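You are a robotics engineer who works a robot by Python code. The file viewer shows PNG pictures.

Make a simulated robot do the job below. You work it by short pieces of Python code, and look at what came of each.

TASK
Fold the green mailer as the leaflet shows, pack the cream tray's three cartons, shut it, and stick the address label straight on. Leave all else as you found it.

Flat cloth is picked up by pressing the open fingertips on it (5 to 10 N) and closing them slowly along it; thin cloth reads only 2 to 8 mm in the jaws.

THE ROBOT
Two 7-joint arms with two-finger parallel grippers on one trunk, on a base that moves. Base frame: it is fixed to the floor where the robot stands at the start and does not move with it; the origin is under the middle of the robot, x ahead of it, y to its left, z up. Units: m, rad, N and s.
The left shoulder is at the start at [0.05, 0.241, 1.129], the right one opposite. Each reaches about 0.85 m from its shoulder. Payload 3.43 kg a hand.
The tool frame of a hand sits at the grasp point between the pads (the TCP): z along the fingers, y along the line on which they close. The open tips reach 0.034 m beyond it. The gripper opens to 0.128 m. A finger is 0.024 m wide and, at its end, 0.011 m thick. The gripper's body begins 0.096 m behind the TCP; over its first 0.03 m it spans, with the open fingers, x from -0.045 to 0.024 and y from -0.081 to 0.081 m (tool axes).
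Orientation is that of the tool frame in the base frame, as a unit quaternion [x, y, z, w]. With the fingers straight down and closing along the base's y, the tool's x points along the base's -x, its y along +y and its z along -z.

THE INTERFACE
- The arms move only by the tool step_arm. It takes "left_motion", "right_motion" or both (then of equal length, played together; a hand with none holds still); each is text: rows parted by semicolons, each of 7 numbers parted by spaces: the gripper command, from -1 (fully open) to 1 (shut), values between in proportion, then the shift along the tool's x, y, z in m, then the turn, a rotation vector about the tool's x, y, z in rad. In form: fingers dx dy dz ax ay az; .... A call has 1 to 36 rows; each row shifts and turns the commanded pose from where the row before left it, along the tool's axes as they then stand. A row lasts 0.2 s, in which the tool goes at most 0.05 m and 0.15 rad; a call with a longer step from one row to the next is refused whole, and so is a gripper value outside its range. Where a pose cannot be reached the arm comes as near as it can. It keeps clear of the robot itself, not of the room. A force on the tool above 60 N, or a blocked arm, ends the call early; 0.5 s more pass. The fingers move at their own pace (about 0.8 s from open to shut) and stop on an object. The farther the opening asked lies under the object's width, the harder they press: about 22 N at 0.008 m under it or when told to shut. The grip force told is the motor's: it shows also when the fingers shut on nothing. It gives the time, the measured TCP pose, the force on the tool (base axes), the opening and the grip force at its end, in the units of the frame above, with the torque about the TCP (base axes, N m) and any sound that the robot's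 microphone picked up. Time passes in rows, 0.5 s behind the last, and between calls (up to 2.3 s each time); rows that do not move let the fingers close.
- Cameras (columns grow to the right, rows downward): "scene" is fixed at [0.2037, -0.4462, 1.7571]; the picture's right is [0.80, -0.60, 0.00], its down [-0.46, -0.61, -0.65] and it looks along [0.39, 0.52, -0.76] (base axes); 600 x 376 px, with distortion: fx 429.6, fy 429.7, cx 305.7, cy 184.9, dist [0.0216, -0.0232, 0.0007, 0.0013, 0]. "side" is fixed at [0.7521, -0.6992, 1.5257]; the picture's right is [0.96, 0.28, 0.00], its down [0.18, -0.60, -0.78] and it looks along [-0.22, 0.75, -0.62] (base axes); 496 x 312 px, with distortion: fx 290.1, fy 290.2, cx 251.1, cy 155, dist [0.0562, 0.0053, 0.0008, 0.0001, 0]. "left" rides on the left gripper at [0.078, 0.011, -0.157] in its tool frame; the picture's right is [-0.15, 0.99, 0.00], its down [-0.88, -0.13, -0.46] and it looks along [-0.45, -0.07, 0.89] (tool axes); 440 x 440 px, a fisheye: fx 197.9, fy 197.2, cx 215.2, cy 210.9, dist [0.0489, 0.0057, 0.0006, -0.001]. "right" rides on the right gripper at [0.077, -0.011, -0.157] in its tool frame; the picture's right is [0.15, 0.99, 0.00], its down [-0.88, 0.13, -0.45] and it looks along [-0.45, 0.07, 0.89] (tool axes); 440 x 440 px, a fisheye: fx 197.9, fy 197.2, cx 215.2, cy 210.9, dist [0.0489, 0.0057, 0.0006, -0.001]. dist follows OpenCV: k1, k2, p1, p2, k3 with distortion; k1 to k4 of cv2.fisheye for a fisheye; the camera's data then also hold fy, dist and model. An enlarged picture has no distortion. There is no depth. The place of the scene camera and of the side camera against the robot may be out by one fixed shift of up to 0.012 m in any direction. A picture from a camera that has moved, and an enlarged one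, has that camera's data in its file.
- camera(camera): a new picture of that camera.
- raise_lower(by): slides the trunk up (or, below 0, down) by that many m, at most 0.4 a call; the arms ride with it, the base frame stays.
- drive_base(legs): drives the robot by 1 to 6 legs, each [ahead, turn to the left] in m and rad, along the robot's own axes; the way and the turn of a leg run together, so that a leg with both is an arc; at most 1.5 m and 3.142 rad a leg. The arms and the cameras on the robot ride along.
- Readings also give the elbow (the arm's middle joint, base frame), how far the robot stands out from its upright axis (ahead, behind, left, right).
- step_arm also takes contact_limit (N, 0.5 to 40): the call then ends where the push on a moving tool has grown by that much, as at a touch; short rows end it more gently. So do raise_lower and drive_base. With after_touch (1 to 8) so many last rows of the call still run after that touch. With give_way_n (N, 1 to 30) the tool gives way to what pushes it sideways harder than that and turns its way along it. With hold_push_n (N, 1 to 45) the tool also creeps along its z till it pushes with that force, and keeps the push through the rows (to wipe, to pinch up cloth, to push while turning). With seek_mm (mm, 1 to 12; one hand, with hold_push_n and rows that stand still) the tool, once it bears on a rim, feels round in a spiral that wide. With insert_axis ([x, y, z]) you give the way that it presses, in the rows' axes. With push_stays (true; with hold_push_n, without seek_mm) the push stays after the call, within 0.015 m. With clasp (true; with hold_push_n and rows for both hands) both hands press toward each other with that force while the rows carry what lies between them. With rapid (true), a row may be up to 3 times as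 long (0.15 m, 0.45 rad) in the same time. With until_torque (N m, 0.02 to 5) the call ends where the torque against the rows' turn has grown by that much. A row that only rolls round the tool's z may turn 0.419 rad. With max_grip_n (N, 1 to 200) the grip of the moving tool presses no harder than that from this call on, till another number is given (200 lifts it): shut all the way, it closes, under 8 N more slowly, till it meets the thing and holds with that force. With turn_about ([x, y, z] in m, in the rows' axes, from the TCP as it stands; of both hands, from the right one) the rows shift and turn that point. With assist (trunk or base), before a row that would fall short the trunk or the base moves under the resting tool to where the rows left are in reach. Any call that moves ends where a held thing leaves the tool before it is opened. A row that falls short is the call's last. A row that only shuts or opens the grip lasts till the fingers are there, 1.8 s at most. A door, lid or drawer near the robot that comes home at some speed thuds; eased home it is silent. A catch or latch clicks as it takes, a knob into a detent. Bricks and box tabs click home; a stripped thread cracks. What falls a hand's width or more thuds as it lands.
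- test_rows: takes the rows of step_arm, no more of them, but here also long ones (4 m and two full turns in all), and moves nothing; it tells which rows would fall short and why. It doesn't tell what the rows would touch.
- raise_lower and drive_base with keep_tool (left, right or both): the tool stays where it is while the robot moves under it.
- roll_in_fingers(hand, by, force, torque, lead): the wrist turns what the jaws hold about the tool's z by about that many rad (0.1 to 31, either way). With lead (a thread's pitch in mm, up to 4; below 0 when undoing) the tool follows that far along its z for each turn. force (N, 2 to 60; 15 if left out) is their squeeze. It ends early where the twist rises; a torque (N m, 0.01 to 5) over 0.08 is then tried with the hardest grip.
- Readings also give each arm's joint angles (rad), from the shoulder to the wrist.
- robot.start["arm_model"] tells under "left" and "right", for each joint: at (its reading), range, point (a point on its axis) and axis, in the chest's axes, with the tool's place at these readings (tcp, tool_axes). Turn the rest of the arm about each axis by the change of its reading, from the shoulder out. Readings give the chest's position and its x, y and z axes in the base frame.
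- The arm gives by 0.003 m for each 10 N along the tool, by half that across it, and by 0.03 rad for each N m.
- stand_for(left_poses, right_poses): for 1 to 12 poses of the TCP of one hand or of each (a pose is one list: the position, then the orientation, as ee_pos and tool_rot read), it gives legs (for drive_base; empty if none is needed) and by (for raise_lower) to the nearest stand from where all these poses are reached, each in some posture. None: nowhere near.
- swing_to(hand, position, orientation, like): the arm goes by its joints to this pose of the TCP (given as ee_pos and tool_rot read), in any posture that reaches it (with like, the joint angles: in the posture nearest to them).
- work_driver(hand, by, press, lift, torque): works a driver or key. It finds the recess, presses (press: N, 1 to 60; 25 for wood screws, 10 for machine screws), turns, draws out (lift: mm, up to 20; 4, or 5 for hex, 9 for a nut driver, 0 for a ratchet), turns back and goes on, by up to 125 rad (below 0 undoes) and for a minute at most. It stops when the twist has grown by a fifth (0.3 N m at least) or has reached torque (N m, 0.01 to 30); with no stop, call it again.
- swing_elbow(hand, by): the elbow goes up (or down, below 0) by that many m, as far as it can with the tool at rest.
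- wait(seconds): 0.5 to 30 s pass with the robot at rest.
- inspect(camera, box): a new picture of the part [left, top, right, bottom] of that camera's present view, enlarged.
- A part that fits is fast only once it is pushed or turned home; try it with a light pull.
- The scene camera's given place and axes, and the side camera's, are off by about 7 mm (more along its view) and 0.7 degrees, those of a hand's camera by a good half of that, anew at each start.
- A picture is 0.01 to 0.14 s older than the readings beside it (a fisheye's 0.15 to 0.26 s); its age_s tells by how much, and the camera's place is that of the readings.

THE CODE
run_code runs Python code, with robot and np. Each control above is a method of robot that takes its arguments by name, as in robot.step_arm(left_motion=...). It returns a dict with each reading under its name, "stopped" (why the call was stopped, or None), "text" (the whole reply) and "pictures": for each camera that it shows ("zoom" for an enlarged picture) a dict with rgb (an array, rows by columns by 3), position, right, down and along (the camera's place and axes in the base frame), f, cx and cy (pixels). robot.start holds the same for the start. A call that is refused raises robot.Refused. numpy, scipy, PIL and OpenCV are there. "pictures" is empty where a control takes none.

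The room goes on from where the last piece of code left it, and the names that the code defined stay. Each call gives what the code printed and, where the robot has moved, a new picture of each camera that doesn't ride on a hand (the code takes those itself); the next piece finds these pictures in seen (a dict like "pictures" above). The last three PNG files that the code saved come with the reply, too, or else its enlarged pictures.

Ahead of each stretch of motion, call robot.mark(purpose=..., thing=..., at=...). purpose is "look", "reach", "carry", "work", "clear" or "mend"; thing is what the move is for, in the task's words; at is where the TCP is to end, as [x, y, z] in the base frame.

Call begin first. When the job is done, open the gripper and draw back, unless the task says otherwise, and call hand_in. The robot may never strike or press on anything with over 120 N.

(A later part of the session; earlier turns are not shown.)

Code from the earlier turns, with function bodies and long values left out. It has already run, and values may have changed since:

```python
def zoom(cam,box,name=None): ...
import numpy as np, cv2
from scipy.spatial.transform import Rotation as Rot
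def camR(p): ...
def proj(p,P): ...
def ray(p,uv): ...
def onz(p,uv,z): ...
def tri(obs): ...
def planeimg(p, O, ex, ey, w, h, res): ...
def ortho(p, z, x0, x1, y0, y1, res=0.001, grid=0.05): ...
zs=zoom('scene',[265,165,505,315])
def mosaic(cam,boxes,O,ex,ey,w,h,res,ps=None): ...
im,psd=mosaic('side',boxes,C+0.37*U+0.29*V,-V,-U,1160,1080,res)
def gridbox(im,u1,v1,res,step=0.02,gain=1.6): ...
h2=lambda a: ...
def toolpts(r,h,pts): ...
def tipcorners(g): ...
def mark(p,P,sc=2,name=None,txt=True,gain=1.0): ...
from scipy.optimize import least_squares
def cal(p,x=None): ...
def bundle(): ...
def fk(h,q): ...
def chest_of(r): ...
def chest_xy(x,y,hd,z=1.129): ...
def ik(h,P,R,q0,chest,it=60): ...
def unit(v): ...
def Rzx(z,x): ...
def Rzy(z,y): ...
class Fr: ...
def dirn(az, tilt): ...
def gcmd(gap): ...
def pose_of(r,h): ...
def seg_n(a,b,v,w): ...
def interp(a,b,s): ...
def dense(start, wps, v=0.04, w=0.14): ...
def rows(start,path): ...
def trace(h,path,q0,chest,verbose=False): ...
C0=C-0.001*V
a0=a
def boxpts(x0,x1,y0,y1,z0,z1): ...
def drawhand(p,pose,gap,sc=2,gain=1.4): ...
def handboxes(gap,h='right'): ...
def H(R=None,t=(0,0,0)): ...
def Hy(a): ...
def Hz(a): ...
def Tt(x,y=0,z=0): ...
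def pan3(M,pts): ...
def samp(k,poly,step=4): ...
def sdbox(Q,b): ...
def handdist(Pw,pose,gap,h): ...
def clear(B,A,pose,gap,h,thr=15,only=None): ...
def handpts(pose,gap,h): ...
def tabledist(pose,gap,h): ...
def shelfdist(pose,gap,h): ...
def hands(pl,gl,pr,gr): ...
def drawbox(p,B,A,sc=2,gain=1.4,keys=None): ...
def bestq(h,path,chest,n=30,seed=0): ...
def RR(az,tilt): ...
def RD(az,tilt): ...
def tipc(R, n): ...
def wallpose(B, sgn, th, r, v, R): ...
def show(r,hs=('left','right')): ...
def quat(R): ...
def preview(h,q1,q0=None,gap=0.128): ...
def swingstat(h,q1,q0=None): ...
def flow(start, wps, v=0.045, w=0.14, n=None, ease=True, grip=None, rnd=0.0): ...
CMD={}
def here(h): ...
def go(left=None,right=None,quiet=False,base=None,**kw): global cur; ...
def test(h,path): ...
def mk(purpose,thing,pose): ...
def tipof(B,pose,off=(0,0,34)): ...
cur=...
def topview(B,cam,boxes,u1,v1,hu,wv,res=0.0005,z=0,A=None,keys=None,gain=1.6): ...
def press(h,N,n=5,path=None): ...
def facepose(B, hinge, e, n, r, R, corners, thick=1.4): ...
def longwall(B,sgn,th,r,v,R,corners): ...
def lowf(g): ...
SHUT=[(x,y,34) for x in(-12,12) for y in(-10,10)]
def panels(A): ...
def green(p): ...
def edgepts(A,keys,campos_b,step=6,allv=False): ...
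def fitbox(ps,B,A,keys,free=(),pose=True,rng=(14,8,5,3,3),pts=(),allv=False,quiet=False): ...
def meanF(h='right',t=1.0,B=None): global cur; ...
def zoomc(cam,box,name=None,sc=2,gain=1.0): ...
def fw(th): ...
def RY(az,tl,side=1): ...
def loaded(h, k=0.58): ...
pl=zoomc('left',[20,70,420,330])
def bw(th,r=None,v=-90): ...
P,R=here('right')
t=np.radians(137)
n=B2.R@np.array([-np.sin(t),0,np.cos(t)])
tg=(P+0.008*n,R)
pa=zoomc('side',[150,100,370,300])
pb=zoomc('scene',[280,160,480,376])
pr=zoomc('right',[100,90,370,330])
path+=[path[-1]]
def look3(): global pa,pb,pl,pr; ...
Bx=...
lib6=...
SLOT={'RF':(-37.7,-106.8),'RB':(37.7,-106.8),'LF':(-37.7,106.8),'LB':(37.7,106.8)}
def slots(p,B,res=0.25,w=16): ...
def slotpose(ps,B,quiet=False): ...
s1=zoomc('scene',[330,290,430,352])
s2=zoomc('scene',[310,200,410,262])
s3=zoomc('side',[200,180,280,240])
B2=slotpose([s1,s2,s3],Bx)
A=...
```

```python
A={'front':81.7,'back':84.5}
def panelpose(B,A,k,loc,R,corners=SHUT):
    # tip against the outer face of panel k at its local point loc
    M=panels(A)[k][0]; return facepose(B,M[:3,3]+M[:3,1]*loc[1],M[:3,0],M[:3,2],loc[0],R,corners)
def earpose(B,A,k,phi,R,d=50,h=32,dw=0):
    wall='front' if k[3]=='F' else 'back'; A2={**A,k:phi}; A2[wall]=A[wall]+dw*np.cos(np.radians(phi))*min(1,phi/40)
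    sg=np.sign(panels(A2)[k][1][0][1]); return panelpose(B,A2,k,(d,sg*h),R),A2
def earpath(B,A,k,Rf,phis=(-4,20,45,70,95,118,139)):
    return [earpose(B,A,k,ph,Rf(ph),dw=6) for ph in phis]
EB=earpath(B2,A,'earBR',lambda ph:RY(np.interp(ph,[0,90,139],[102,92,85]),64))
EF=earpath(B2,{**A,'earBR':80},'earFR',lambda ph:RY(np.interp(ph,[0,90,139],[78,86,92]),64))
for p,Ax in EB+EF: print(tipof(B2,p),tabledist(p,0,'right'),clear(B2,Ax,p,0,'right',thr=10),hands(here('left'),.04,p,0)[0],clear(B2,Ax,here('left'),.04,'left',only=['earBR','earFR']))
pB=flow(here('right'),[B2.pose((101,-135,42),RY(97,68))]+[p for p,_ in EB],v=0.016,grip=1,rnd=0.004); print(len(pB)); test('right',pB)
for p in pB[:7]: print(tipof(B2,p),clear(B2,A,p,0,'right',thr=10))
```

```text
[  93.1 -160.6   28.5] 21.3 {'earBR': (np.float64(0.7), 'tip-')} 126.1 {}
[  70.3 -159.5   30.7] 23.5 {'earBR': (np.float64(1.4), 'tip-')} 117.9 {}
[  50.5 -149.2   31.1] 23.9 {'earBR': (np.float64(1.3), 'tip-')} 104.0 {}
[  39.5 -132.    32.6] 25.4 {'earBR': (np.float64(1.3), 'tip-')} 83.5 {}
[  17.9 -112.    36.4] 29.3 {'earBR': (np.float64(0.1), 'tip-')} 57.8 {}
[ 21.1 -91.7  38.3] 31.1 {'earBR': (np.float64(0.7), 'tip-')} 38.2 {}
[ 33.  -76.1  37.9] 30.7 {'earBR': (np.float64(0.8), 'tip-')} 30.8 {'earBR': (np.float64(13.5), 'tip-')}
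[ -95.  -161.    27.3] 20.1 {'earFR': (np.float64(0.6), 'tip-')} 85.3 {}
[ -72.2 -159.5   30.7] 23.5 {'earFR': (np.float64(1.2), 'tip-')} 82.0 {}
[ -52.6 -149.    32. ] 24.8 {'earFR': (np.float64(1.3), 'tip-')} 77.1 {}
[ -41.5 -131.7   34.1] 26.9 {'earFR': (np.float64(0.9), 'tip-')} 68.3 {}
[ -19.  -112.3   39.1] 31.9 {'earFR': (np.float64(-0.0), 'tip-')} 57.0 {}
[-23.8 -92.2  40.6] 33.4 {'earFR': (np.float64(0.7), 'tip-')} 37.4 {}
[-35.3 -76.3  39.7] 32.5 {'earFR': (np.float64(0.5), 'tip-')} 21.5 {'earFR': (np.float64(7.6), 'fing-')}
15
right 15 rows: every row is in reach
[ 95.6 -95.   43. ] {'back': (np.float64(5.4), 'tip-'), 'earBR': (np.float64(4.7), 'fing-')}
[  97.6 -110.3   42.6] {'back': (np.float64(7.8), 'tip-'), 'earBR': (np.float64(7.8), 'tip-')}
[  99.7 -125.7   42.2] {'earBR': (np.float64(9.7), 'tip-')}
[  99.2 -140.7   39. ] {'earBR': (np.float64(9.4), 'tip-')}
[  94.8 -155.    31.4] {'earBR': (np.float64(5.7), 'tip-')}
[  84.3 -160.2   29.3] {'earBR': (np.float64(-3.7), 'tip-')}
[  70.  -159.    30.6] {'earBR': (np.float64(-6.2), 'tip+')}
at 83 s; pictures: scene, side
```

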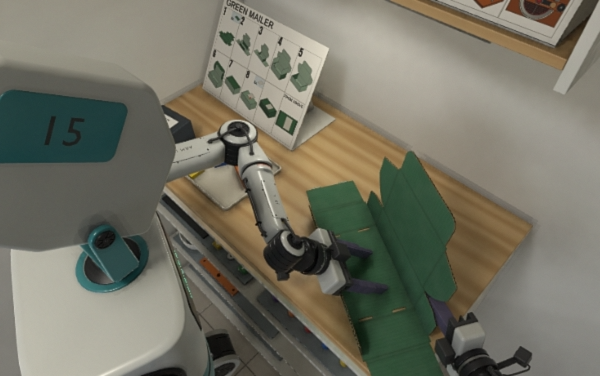

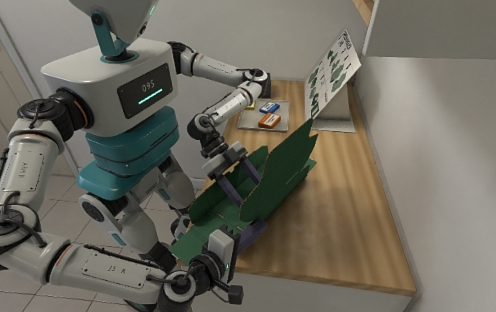

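```python
GN=gcmd(0.040)
mk('work','green mailer back right ear',pB[-1])
go([here('left')+(GN,)],pB+[pB[-1]]*2); print(np.array(cur['right_mean force'])@B2.R)
s1=zoomc('scene',[320,260,450,350]); s2=zoomc('scene',[310,200,410,262]); s3=zoomc('side',[190,170,290,245])
B2=slotpose([s1,s2,s3],B2)
drawbox(s1,B2,{**A,'earBR':135}).save('a.png'); drawbox(s3,B2,{**A,'earBR':135}).save('b.png')
```

```text
t 86.6 stopped: None
left [0.5871, -0.1459, 0.9137] [0.168, 0.893, -0.079, 0.411] F [0.9, 0.1, 27.0] T [-0.1, -0.5, -0.01] gap 0.0402 0.1 q [1.41, 0.2, -1.62, 1.92, 0.53, -1.52, 1.56]
right [0.585, -0.2444, 0.9359] [0.826, -0.196, 0.122, -0.515] F [-0.3, -1.7, 0.9] T [0.0, -0.03, -0.04] gap 0.0 17.0 q [1.62, 1.07, -1.92, 1.7, -0.37, 0.62, 0.1]
left joints allow a turn about the tool's z of: [3.665, -2.443] | right joints allow a turn about the tool's z of: [3.316, -3.491] | chest [0.1005, -0.0086, 1.1287]
left err mm [ 0.3 -0.1 -0.1] deg [-0.22 -0.33  0.06]
right err mm [1.1 0.3 0.4] deg [-0.1   0.07 -0.29]
[-0.16976387 -0.6357517   0.31      ]
scene {'RF': [-0.2, 0.4]}
scene {'LB': [0.0, -0.4]}
side {'RB': [0.6, -0.5]}
slot pose [ 0.14 -0.16 -0.02]
at 87 s; pictures: scene, side, a.png, b.png
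```

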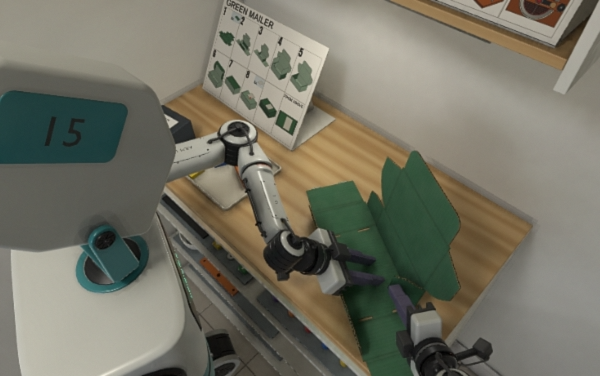

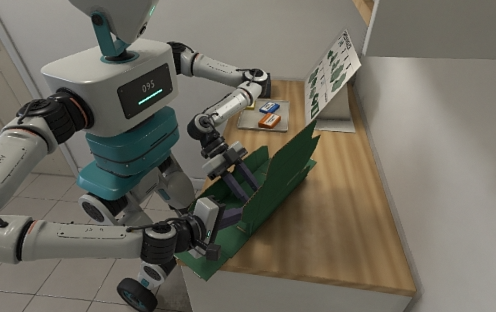

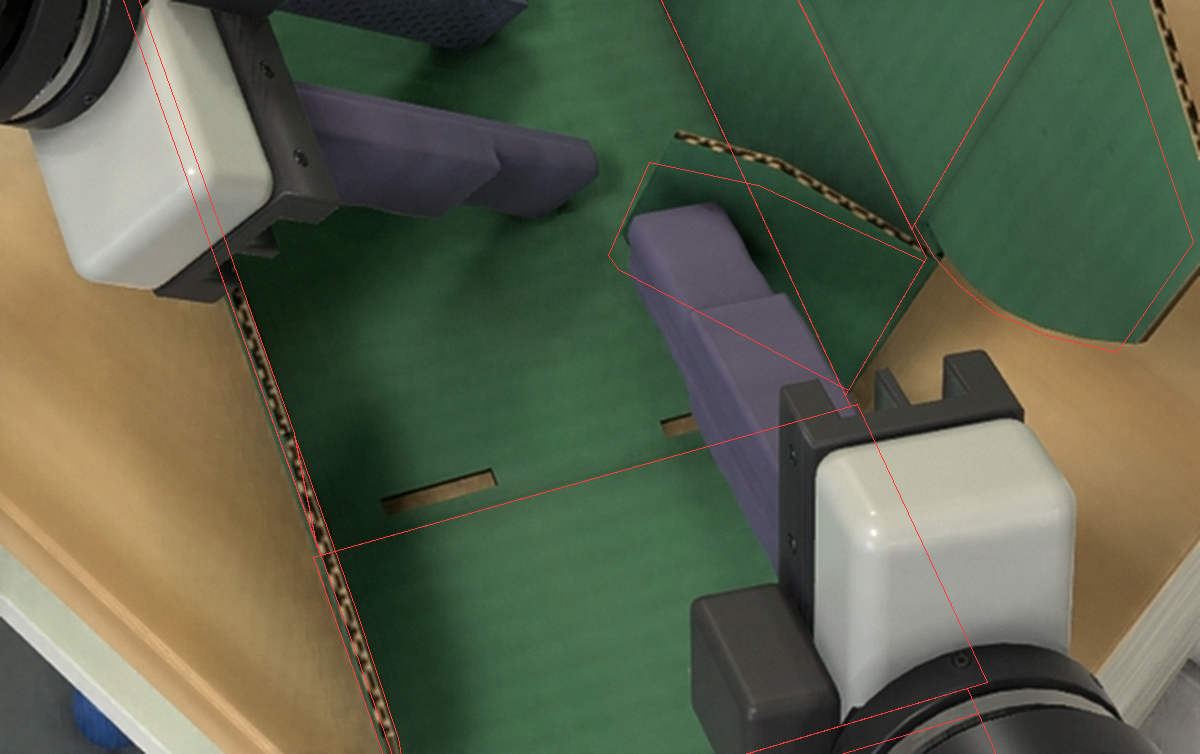

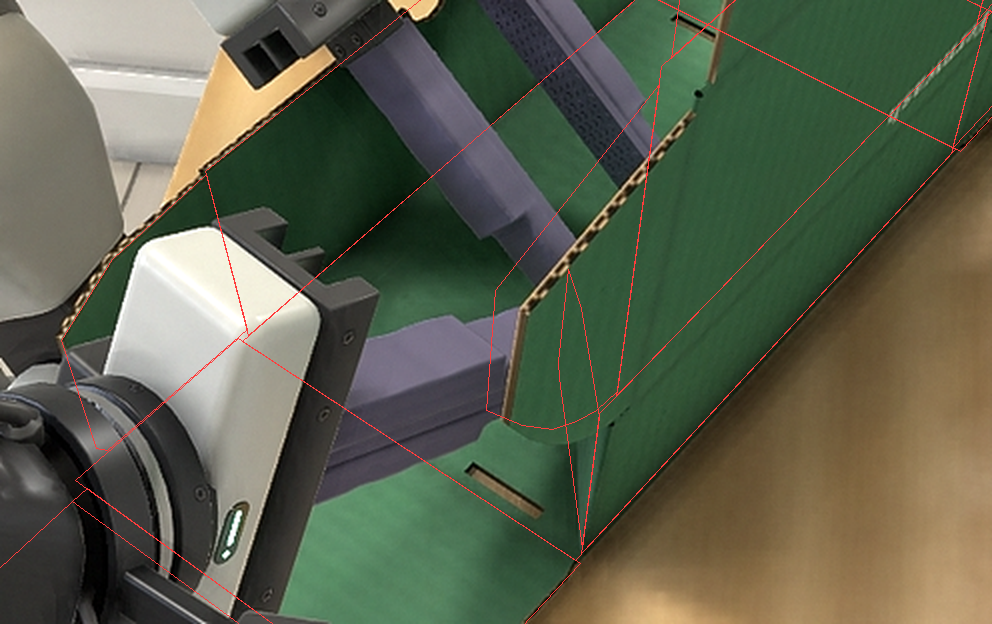

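```python
way=[B2.pose((22,-105,38),RY(85,64)),B2.pose((5,-165,36),RY(84,64)),B2.pose((-50,-198,34),RY(81,64)),B2.pose((-100,-194,31),RY(78,64)),B2.pose((-99,-162,29),RY(78,64))]
pT=flow(here('right'),way,v=0.028,grip=1,rnd=0.012)
for p in pT: print(tipof(B2,p),clear(B2,{**A,'earBR':80},p,0,'right',thr=12))
if test('right',pT):
    mk('reach','green mailer front right ear',pT[-1]); go(right=pT)
    s1=zoomc('scene',[320,260,450,350]); s3=zoomc('side',[190,170,290,245]); look3()
    _,A=fitbox([pa,pb],B2,A,['tuck','flapL','flapR','back','earBL'],free=['back'],pose=False,rng=(6,4,3,3)); A['earBR']=80
    drawbox(s1,B2,A).save('a.png'); drawbox(s3,B2,A).save('b.png')
```

```text
[ 28.9 -87.8  38.1] {'earBR': (np.float64(-5.8), 'tip+')}
[  19.7 -113.3   37.7] {'earBR': (np.float64(-6.4), 'tip-')}
[  12.3 -139.3   36.9] {'earBR': (np.float64(11.3), 'tip-')}
[   2.9 -163.6   36. ] {}
[ -18.  -178.8   35.2] {}
[ -40.8 -192.4   34.3] {}
[ -65.6 -196.7   33.1] {'earFR': (np.float64(11.3), 'tip-')}
[ -91.2 -194.2   31.5] {}
[ -99.4 -175.5   29.8] {'earFR': (np.float64(8.1), 'tip-')}
[ -99. -162.   29.] {'earFR': (np.float64(8.1), 'tip-')}
right 10 rows: every row is in reach
t 89.0 stopped: None
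right [0.4273, -0.2769, 0.9264] [0.813, -0.242, 0.154, -0.507] F [0.1, 1.0, -1.1] T [-0.02, -0.04, 0.03] gap 0.0 17.1 q [1.52, 1.67, -1.9, 2.25, -0.64, 0.53, 0.18]
right joints allow a turn about the tool's z of: [2.793, -3.316] | chest [0.1006, -0.0095, 1.1293]
right err mm [ 0.9 -2.  -0.2] deg [-0.17 -0.23  0.09]
fit d(u,v,deg) [0. 0. 0.] {'back': 81.9} n 23 med 1.05
at 89 s; pictures: scene, side, a.png, b.png
```

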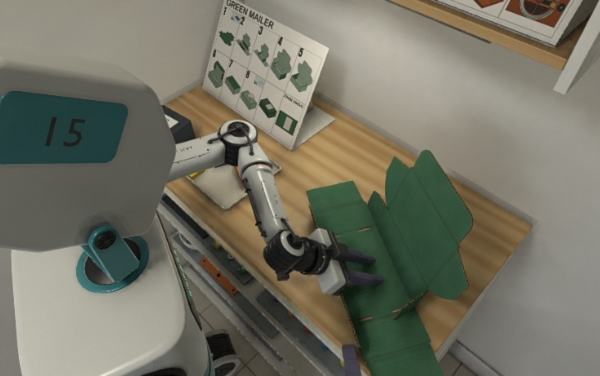

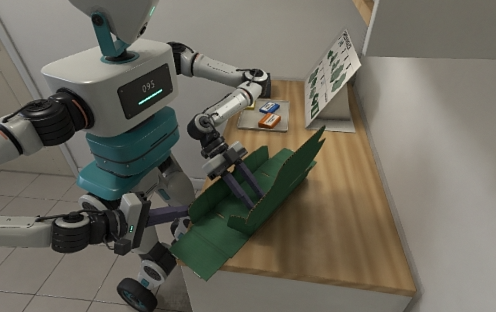

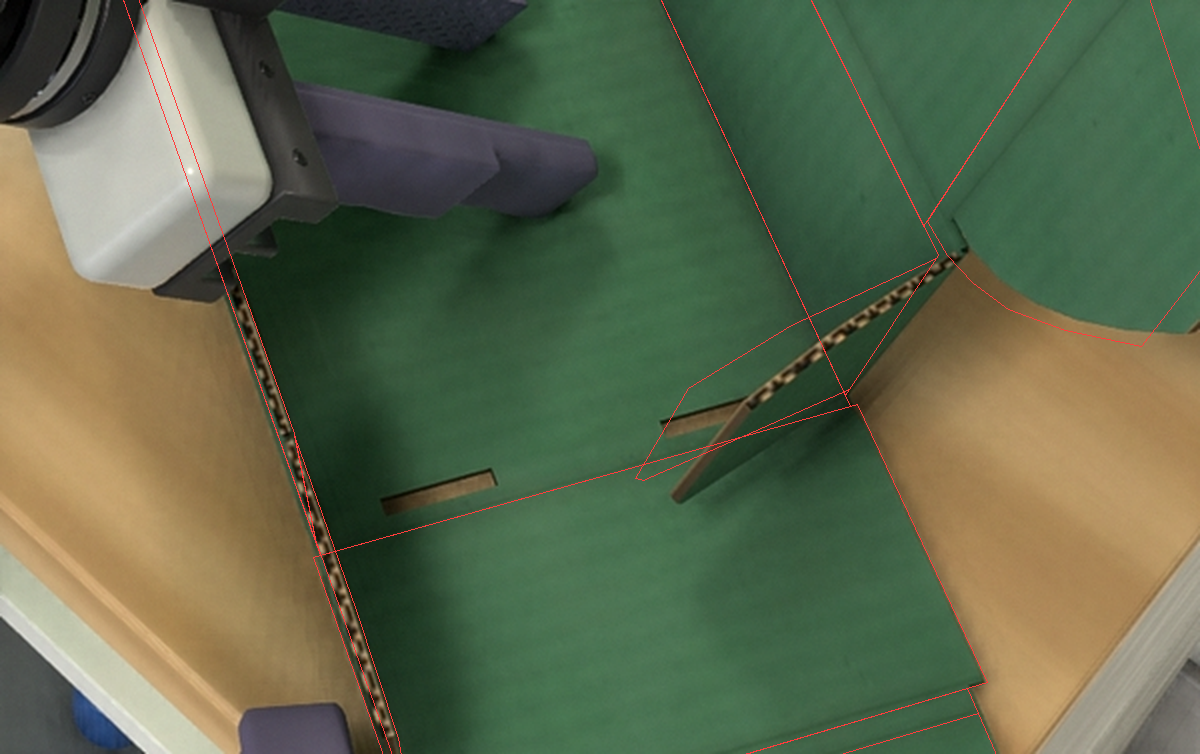

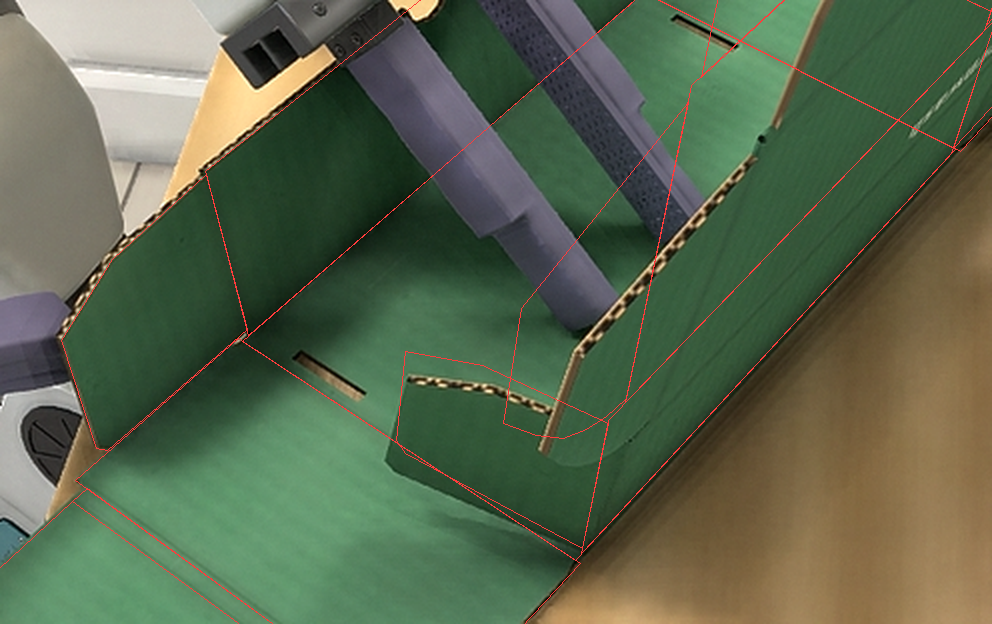

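```python
pa=zoomc('side',[150,95,380,300]); pb=zoomc('scene',[270,130,510,376])
_,A=fitbox([pa,pb],B2,{**A,'back':75,'lid':-2,'earBR':65},['tuck','flapL','flapR','earBL'],free=['back','lid','earBR'],pose=False,rng=(20,10,6,4,3,3),pts=[(s1,'earBR',3,(750,405)),(s3,'earBR',3,(409,379)),(s1,'back',(73,-110),(968,252)),(s1,'earBR',2,(676,499))])
fitbox([pa,s3],B2,A,['front','earFL','earFR'],free=['front'],pose=False,rng=(6,4,3,3))
drawbox(s1,B2,A).save('a.png'); drawbox(pa,B2,A).save('b.png');  drawbox(pb,B2,A).save('c.png')
```

```text
fit d(u,v,deg) [0. 0. 0.] {'back': 75.1, 'lid': 1.6, 'earBR': 71.3} n 192 med 1.52
fit d(u,v,deg) [0. 0. 0.] {'front': 81.4} n 83 med 0.51
at 89 s; pictures: a.png, b.png, c.png
```

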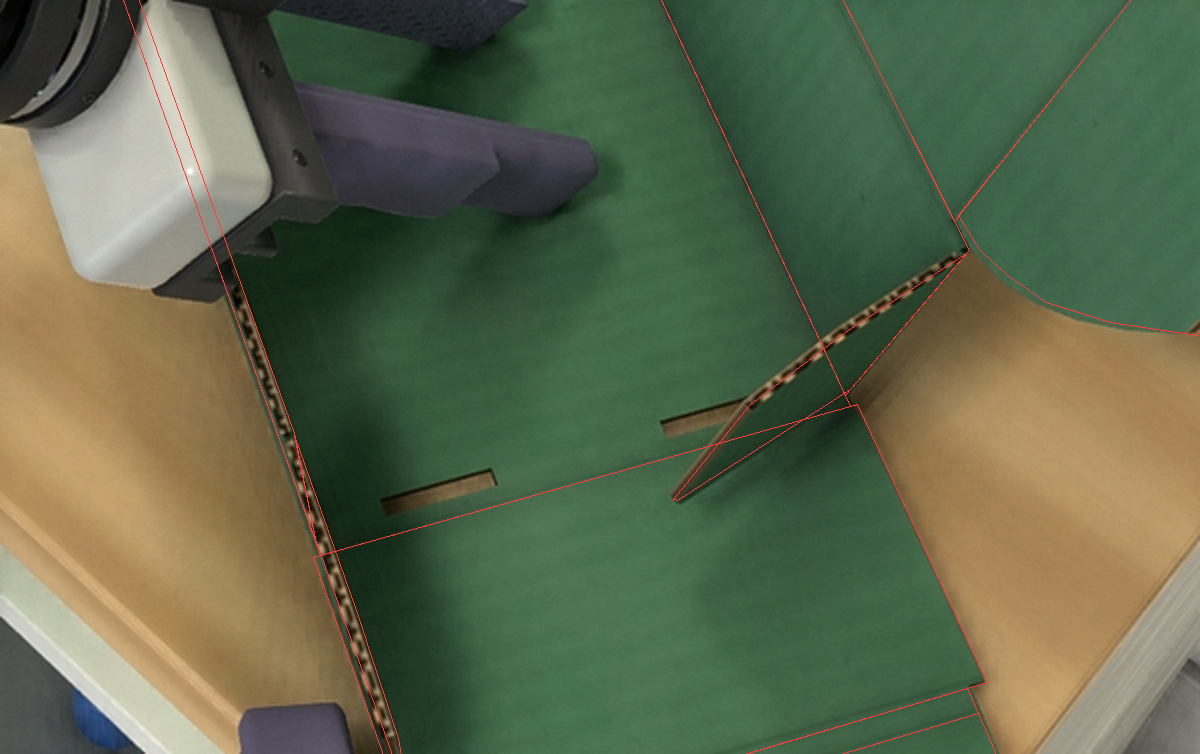

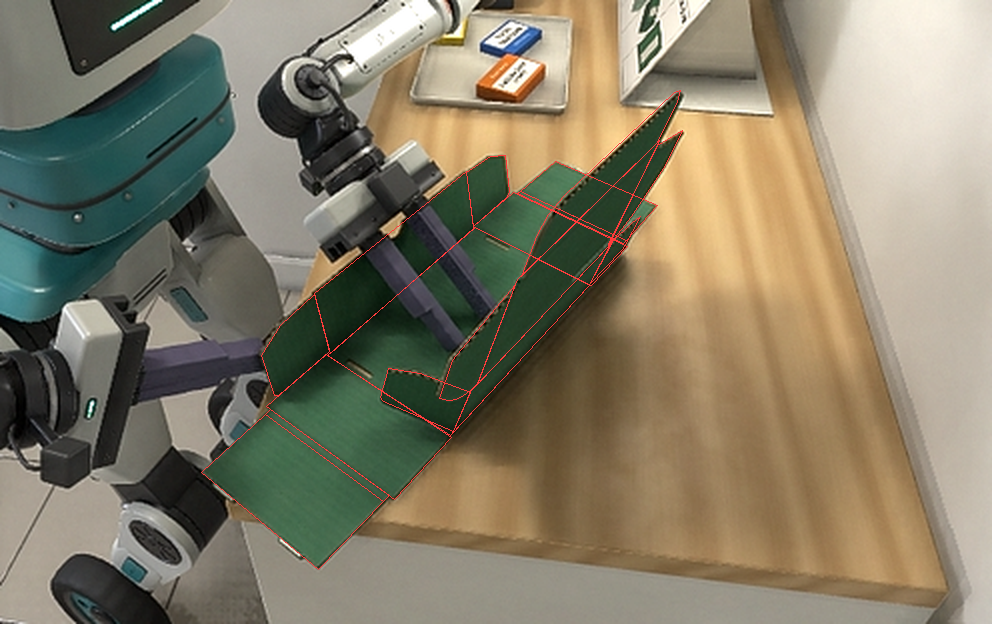

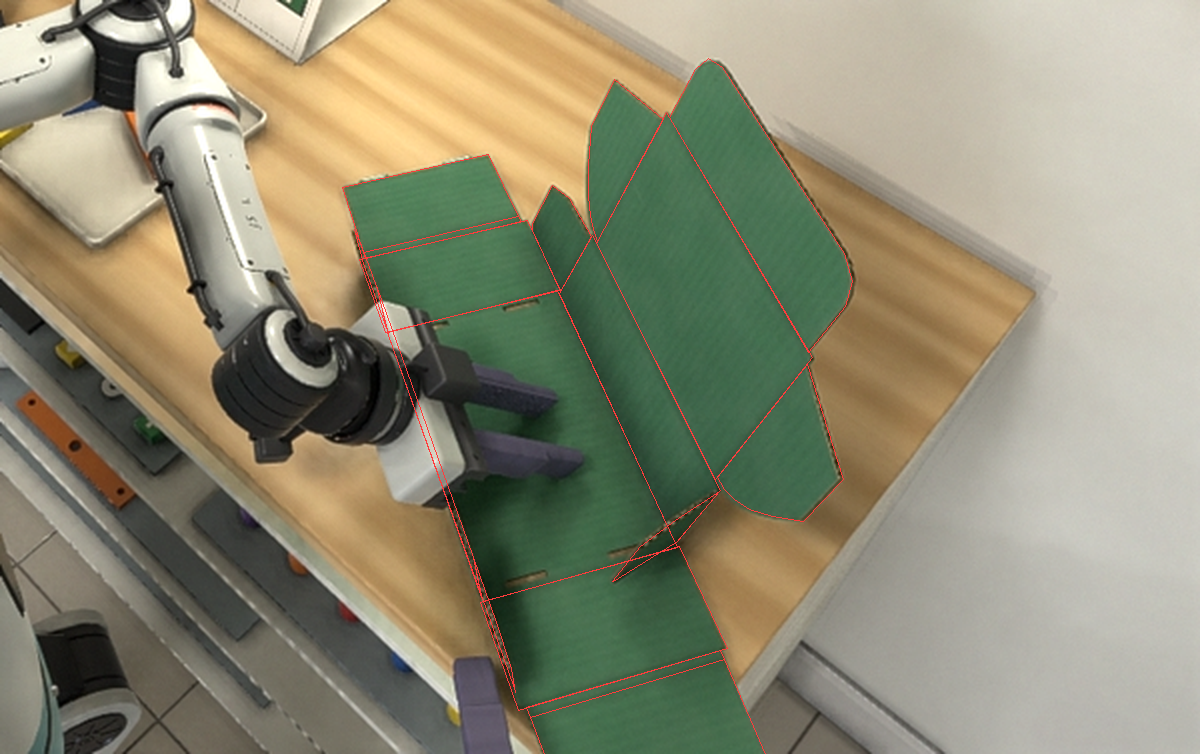

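```python
def earpose(B,A,k,phi,R,d=50,h=32,dw=0):
    wall='front' if k[3]=='F' else 'back'; A2={**A,k:phi}; c=np.cos(np.radians(phi)); A2[wall]=A[wall]+(dw*c*min(1,max(phi,0)/60))
    sg=np.sign(panels(A2)[k][1][0][1]); return panelpose(B,A2,k,(d,sg*h),R),A2
def earpath(B,A,k,Rf,phis=(-4,20,45,70,95,118,140,155,166),dw=7,h=32):
    return [earpose(B,A,k,ph,Rf(ph),dw=dw,h=h) for ph in phis]
A['front']=81.4
EF=earpath(B2,A,'earFR',lambda ph:RY(np.interp(ph,[0,90,139,166],[78,86,94,102]),64))
for p,Ax in EF: print(tipof(B2,p),tabledist(p,0,'right'),clear(B2,Ax,p,0,'right',thr=10),hands(here('left'),.014,p,0),clear(B2,Ax,here('left'),.014,'left',only=['earBR','earFR']))
pF=flow(here('right'),[p for p,_ in EF[1:]],v=0.015,grip=1,rnd=0.004); print(len(pF)); test('right',pF)
```

```text
[ -94.8 -161.    27.4] 20.3 {'earFR': (np.float64(0.6), 'tip-')} (np.float64(85.1), 'tip-') {}
[ -72.8 -159.6   30.6] 23.5 {'earFR': (np.float64(1.1), 'tip-')} (np.float64(81.9), 'tip-') {}
[ -53.2 -149.    32.3] 25.1 {'earFR': (np.float64(1.3), 'tip-')} (np.float64(76.7), 'tip-') {}
[ -41.5 -131.7   34.1] 26.9 {'earFR': (np.float64(0.9), 'tip-')} (np.float64(68.3), 'tip-') {}
[ -19.5 -112.3   39.5] 32.3 {'earFR': (np.float64(-0.0), 'tip-')} (np.float64(68.7), 'tip-') {}
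[-24.4 -92.   41.2] 34.0 {'earFR': (np.float64(0.7), 'tip-')} (np.float64(50.2), 'tip-') {}
[-36.8 -75.1  40.2] 33.0 {'earFR': (np.float64(0.6), 'tip-')} (np.float64(33.6), 'tip-') {}
[-47.2 -64.5  38.2] 31.0 {'earFR': (np.float64(0.6), 'tip-')} (np.float64(21.2), 'tip-') {'earFR': (np.float64(10.9), 'fing-')}
[-55.4 -58.2  36.2] 29.0 {'earFR': (np.float64(0.6), 'tip+')} (np.float64(14.7), 'tip-') {'earFR': (np.float64(11.3), 'body')}
13
right 13 rows: every row is in reach
at 89 s; pictures: scene, side
```

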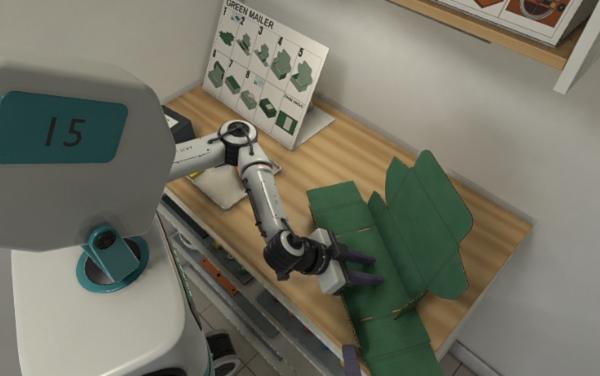

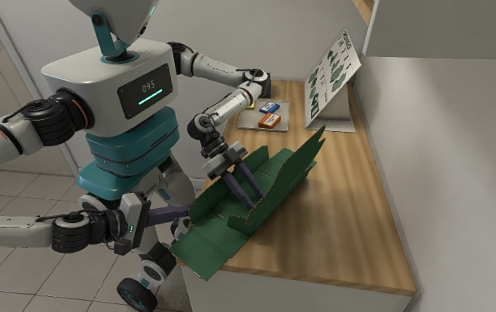

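```python
GN=gcmd(0.014)
mk('work','green mailer front right ear',pF[-1])
go([here('left')+(GN,)],pF+[pF[-1]]*3); print(np.array(cur['right_mean force'])@B2.R)
s1=zoomc('scene',[300,255,440,355]); s2=zoomc('scene',[310,200,410,262]); s3=zoomc('side',[180,170,280,245])
B2=slotpose([s1,s2,s3],B2); Ax=EF[-1][1]
drawbox(s1,B2,Ax).save('a.png'); drawbox(s3,B2,Ax).save('b.png')
```

```text
t 92.2 stopped: None
left [0.5871, -0.146, 0.9138] [0.168, 0.894, -0.078, 0.409] F [-0.4, -0.4, 26.5] T [-0.16, -0.41, -0.01] gap 0.0143 0.0 q [1.4, 0.2, -1.62, 1.91, 0.53, -1.51, 1.56]
right [0.5148, -0.1991, 0.9344] [0.844, -0.069, 0.045, -0.529] F [0.9, -0.3, 1.0] T [0.02, 0.0, -0.05] gap 0.0 16.9 q [1.6, 1.07, -1.91, 1.79, -0.39, 0.79, 0.0]
left joints allow a turn about the tool's z of: [3.665, -2.443] | right joints allow a turn about the tool's z of: [3.491, -3.316] | chest [0.0996, -0.0088, 1.1305]
left err mm [ 0.1 -0.3  0.1] deg [0.01 0.05 0.02]
right err mm [-1.9 -0.3  0.6] deg [ 0.14 -0.2  -0.03]
[ 0.5070008  -0.55303724 -0.05      ]
scene {}
scene {'LB': [0.0, -0.1]}
side {'RF': [0.2, -0.0], 'LF': [0.1, -0.3]}
slot pose [ 0.15 -0.14  0.05]
at 92 s; pictures: scene, side, a.png, b.png
```

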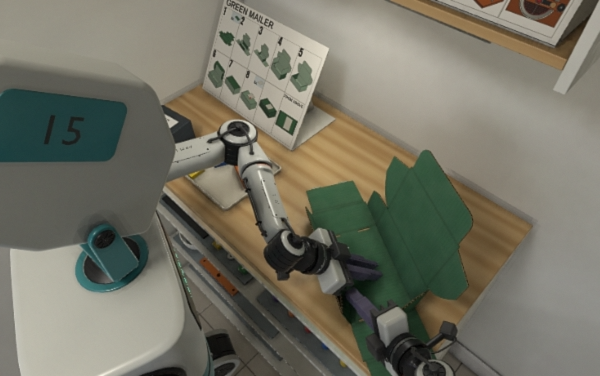

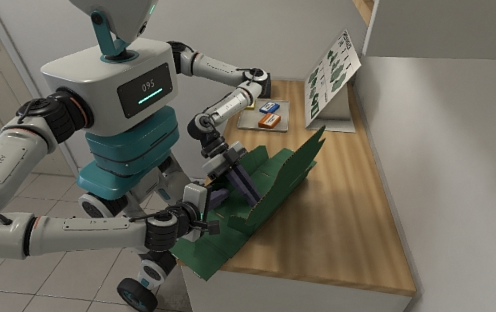

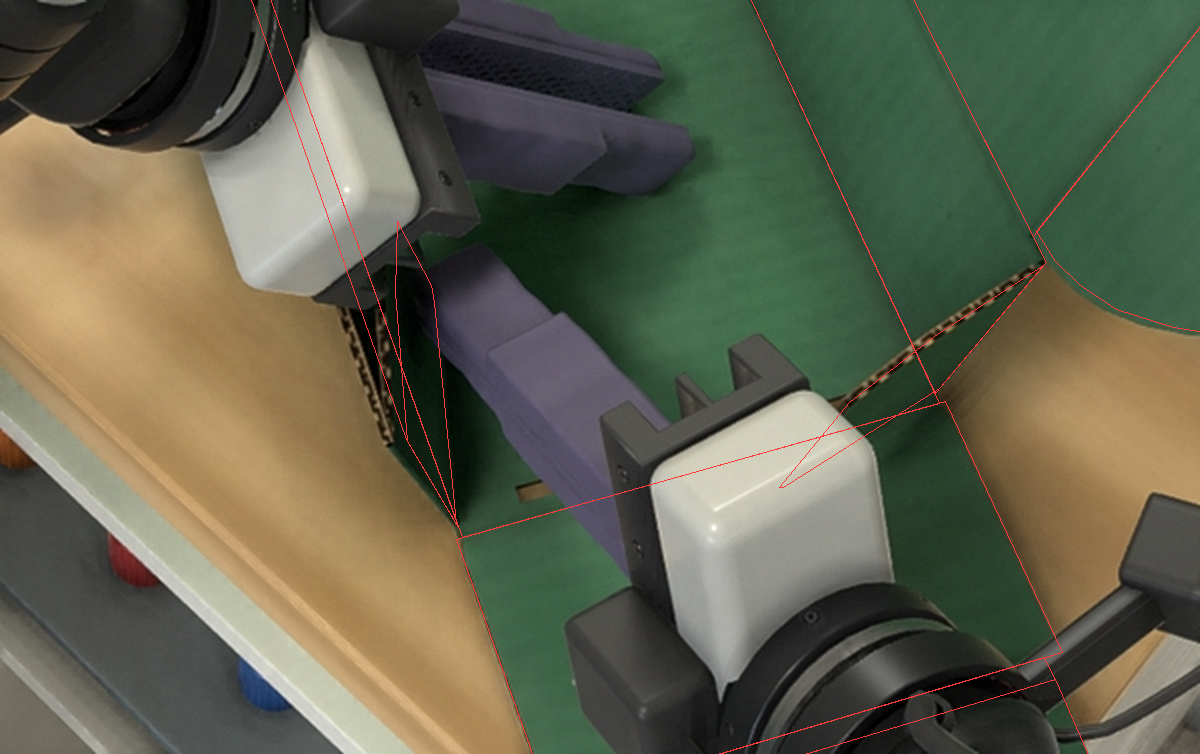

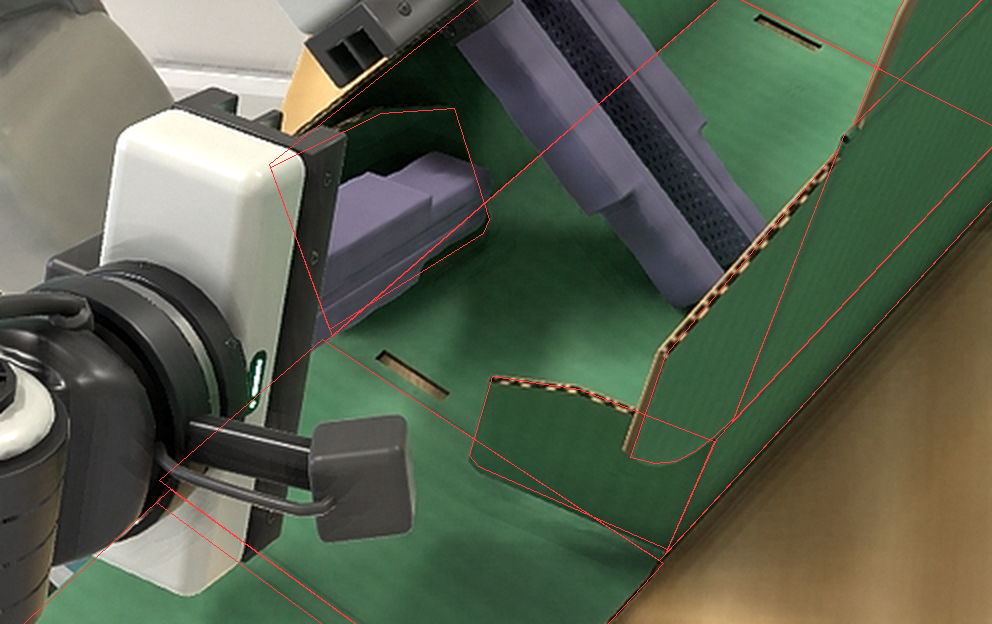

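```python
EB=earpath(B2,A,'earBR',lambda ph:RY(np.interp(ph,[70,95,139,166],[94,90,84,78]),64),phis=(62,95,118,140,155,167),dw=9)
for p,Ax in EB: print(tipof(B2,p),clear(B2,{**Ax,'earFR':86},p,0,'right',thr=14),hands(here('left'),.014,p,0))
way=[B2.pose((-37,-76,39),RY(96,64)),B2.pose((-23,-98,39),RY(92,64)),B2.pose((-17,-148,38),RY(92,64)),B2.pose((25,-150,38),RY(94,64)),EB[0][0]]
pT=flow(here('right'),way,v=0.022,grip=1,rnd=0.006)
for p in pT: print(tipof(B2,p),clear(B2,A,p,0,'right',thr=12,only=['earBR','back','flapR']))
if test('right',pT):
    mk('reach','green mailer back right ear',pT[-1]); go(right=pT)
    s1=zoomc('scene',[300,255,440,355]); s3=zoomc('side',[180,170,280,245]); A['earFR']=86
    drawbox(s1,B2,A).save('a.png'); drawbox(s3,B2,A).save('b.png')
```

```text
[  48.2 -138.3   35.6] {'earBR': (np.float64(0.8), 'tip-')} (np.float64(104.6), 'tip-')
[  27.9 -111.8   44.1] {'earBR': (np.float64(0.5), 'tip-')} (np.float64(72.7), 'tip-')
[ 31.3 -91.4  46.4] {'earBR': (np.float64(1.3), 'tip-')} (np.float64(54.5), 'tip-')
[ 43.  -73.1  44.5] {'earBR': (np.float64(0.5), 'tip-')} (np.float64(45.4), 'tip-')
[ 51.9 -61.4  41.8] {'earBR': (np.float64(0.8), 'tip+')} (np.float64(36.7), 'tip+')
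[ 60.6 -55.7  38.3] {'back': (np.float64(11.2), 'tip+'), 'earBR': (np.float64(0.4), 'tip+')} (np.float64(33.5), 'tip+')
[-48.6 -66.2  37.8] {}
[-33.  -82.2  39. ] {}
[ -22.9 -101.2   38.9] {}
[ -20.1 -122.1   38.5] {}
[ -17.4 -143.    38.1] {}
[  -1.1 -148.8   38. ] {}
[  19.5 -149.7   38. ] {}
[  38.8 -143.    36.6] {'earBR': (np.float64(8.8), 'tip-')}
[  48.2 -138.3   35.6] {'earBR': (np.float64(7.2), 'tip-')}
right 9 rows: every row is in reach
t 94.4 stopped: None
right [0.5821, -0.3081, 0.9323] [0.837, -0.13, 0.077, -0.526] F [-0.6, 0.2, 0.6] T [0.0, 0.02, 0.02] gap 0.0 16.5 q [1.58, 1.04, -1.89, 1.39, -0.29, 1.03, -0.09]
right joints allow a turn about the tool's z of: [3.316, -3.142] | chest [0.0998, -0.0093, 1.1286]
right err mm [ 2.1  2.3 -0.9] deg [ 0.35  0.36 -0.  ]
at 94 s; pictures: scene, side, a.png, b.png
```

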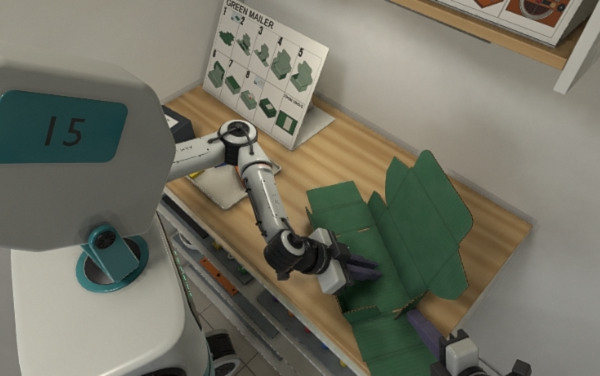

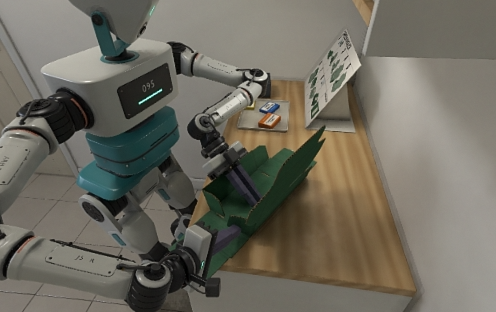

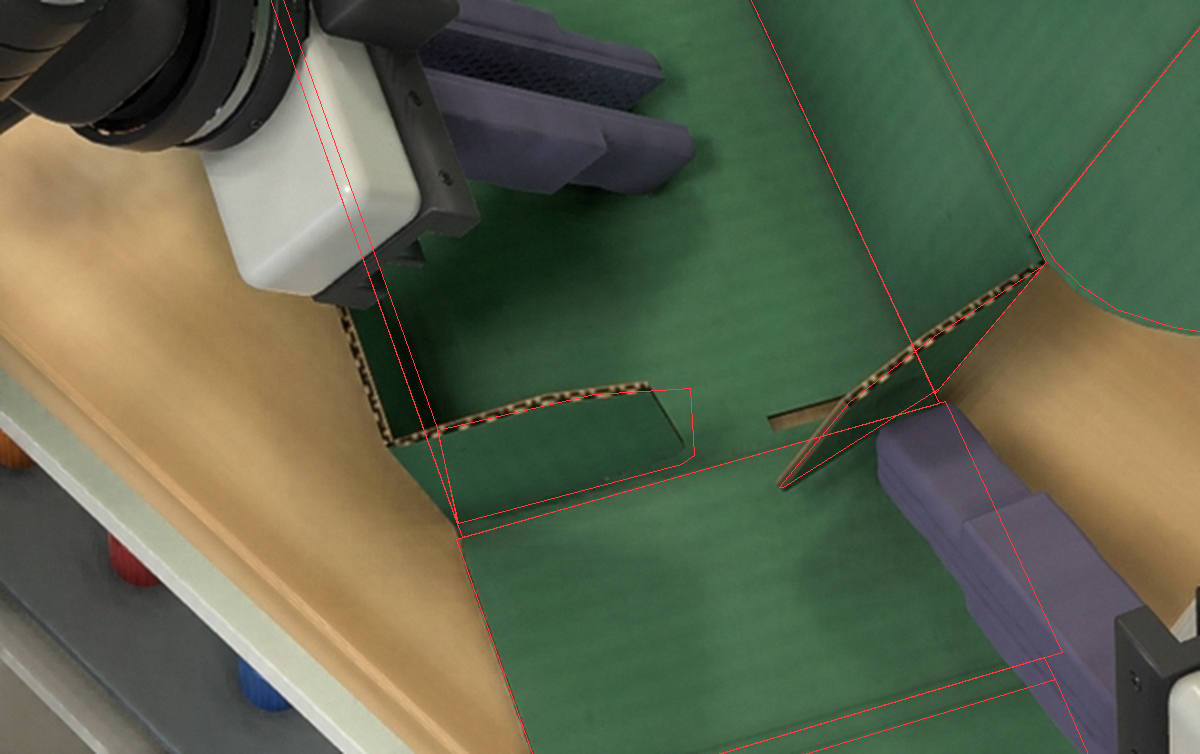

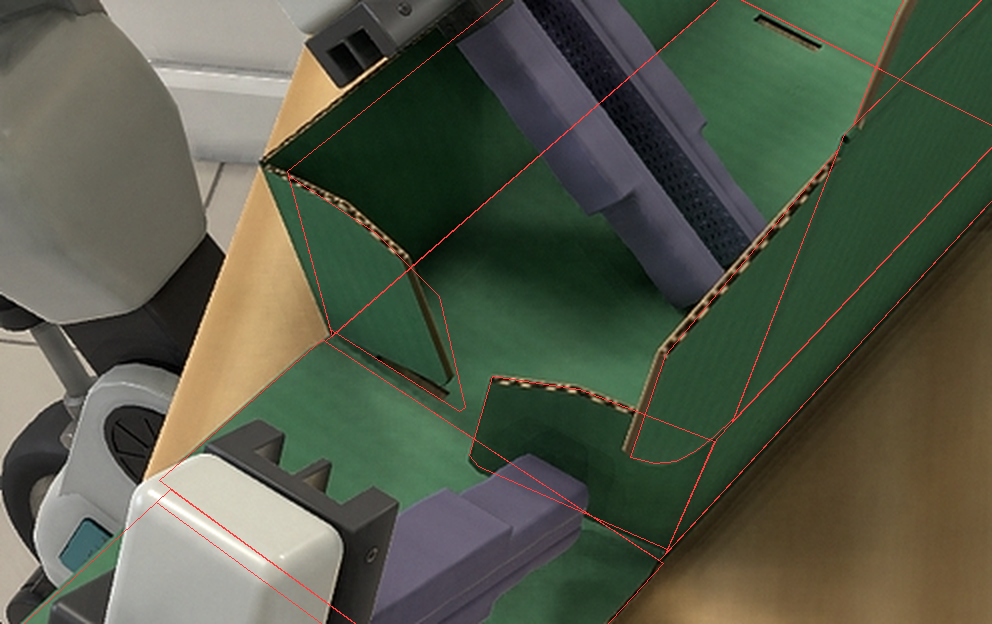

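```python
_,A=fitbox([s3],B2,{**A,'front':71},[],free=['front','earFR'],pose=False,rng=(3,),pts=[(s1,'earFR',3,(650,387)),(s3,'earFR',3,(408,260)),(s1,'front',(73,110),(388,443)),(s3,'front',(73,110),(263,163))])
EB=earpath(B2,A,'earBR',lambda ph:RY(np.interp(ph,[70,95,139,166],[94,90,84,78]),64),phis=(95,118,140,155,166),dw=8)
pB=flow(here('right'),[p for p,_ in EB],v=0.016,grip=1,rnd=0.004)
for p in pB: print(tipof(B2,p),clear(B2,A,p,0,'right',thr=14,only=['earFR','flapR','lid']))
mk('work','green mailer back right ear',pB[-1]); go(right=pB+[pB[-1]]*3); print(np.array(cur['right_mean force'])@B2.R)
s1=zoomc('scene',[300,245,460,355]); drawbox(s1,B2,EB[-1][1]).save('a.png')
```

```text
fit d(u,v,deg) [0. 0. 0.] {'front': 71.5, 'earFR': 85.6} n 13 med 0.02
[  44.8 -130.5   36.7] {}
[  36.  -120.8   40.5] {}
[  28.5 -110.7   44. ] {}
[ 30.  -96.8  45.6] {}
[ 35.7 -83.8  45.3] {}
[ 43.8 -71.6  43.6] {}
[ 53.3 -60.5  40.6] {}
[ 59.3 -56.1  38.4] {}
t 96.7 stopped: None
right [0.6115, -0.2344, 0.9359] [0.813, -0.24, 0.151, -0.508] F [-0.8, -0.1, -1.5] T [0.0, 0.01, -0.01] gap 0.0 16.6 q [1.63, 1.02, -1.95, 1.72, -0.39, 0.46, 0.19]
right joints allow a turn about the tool's z of: [3.491, -3.665] | chest [0.0997, -0.0093, 1.1286]
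right err mm [-1.1 -0.1 -0.1] deg [-0.03 -0.1   0.42]
[-0.40041116 -0.40369655  0.02      ]
at 97 s; pictures: scene, side, a.png
```

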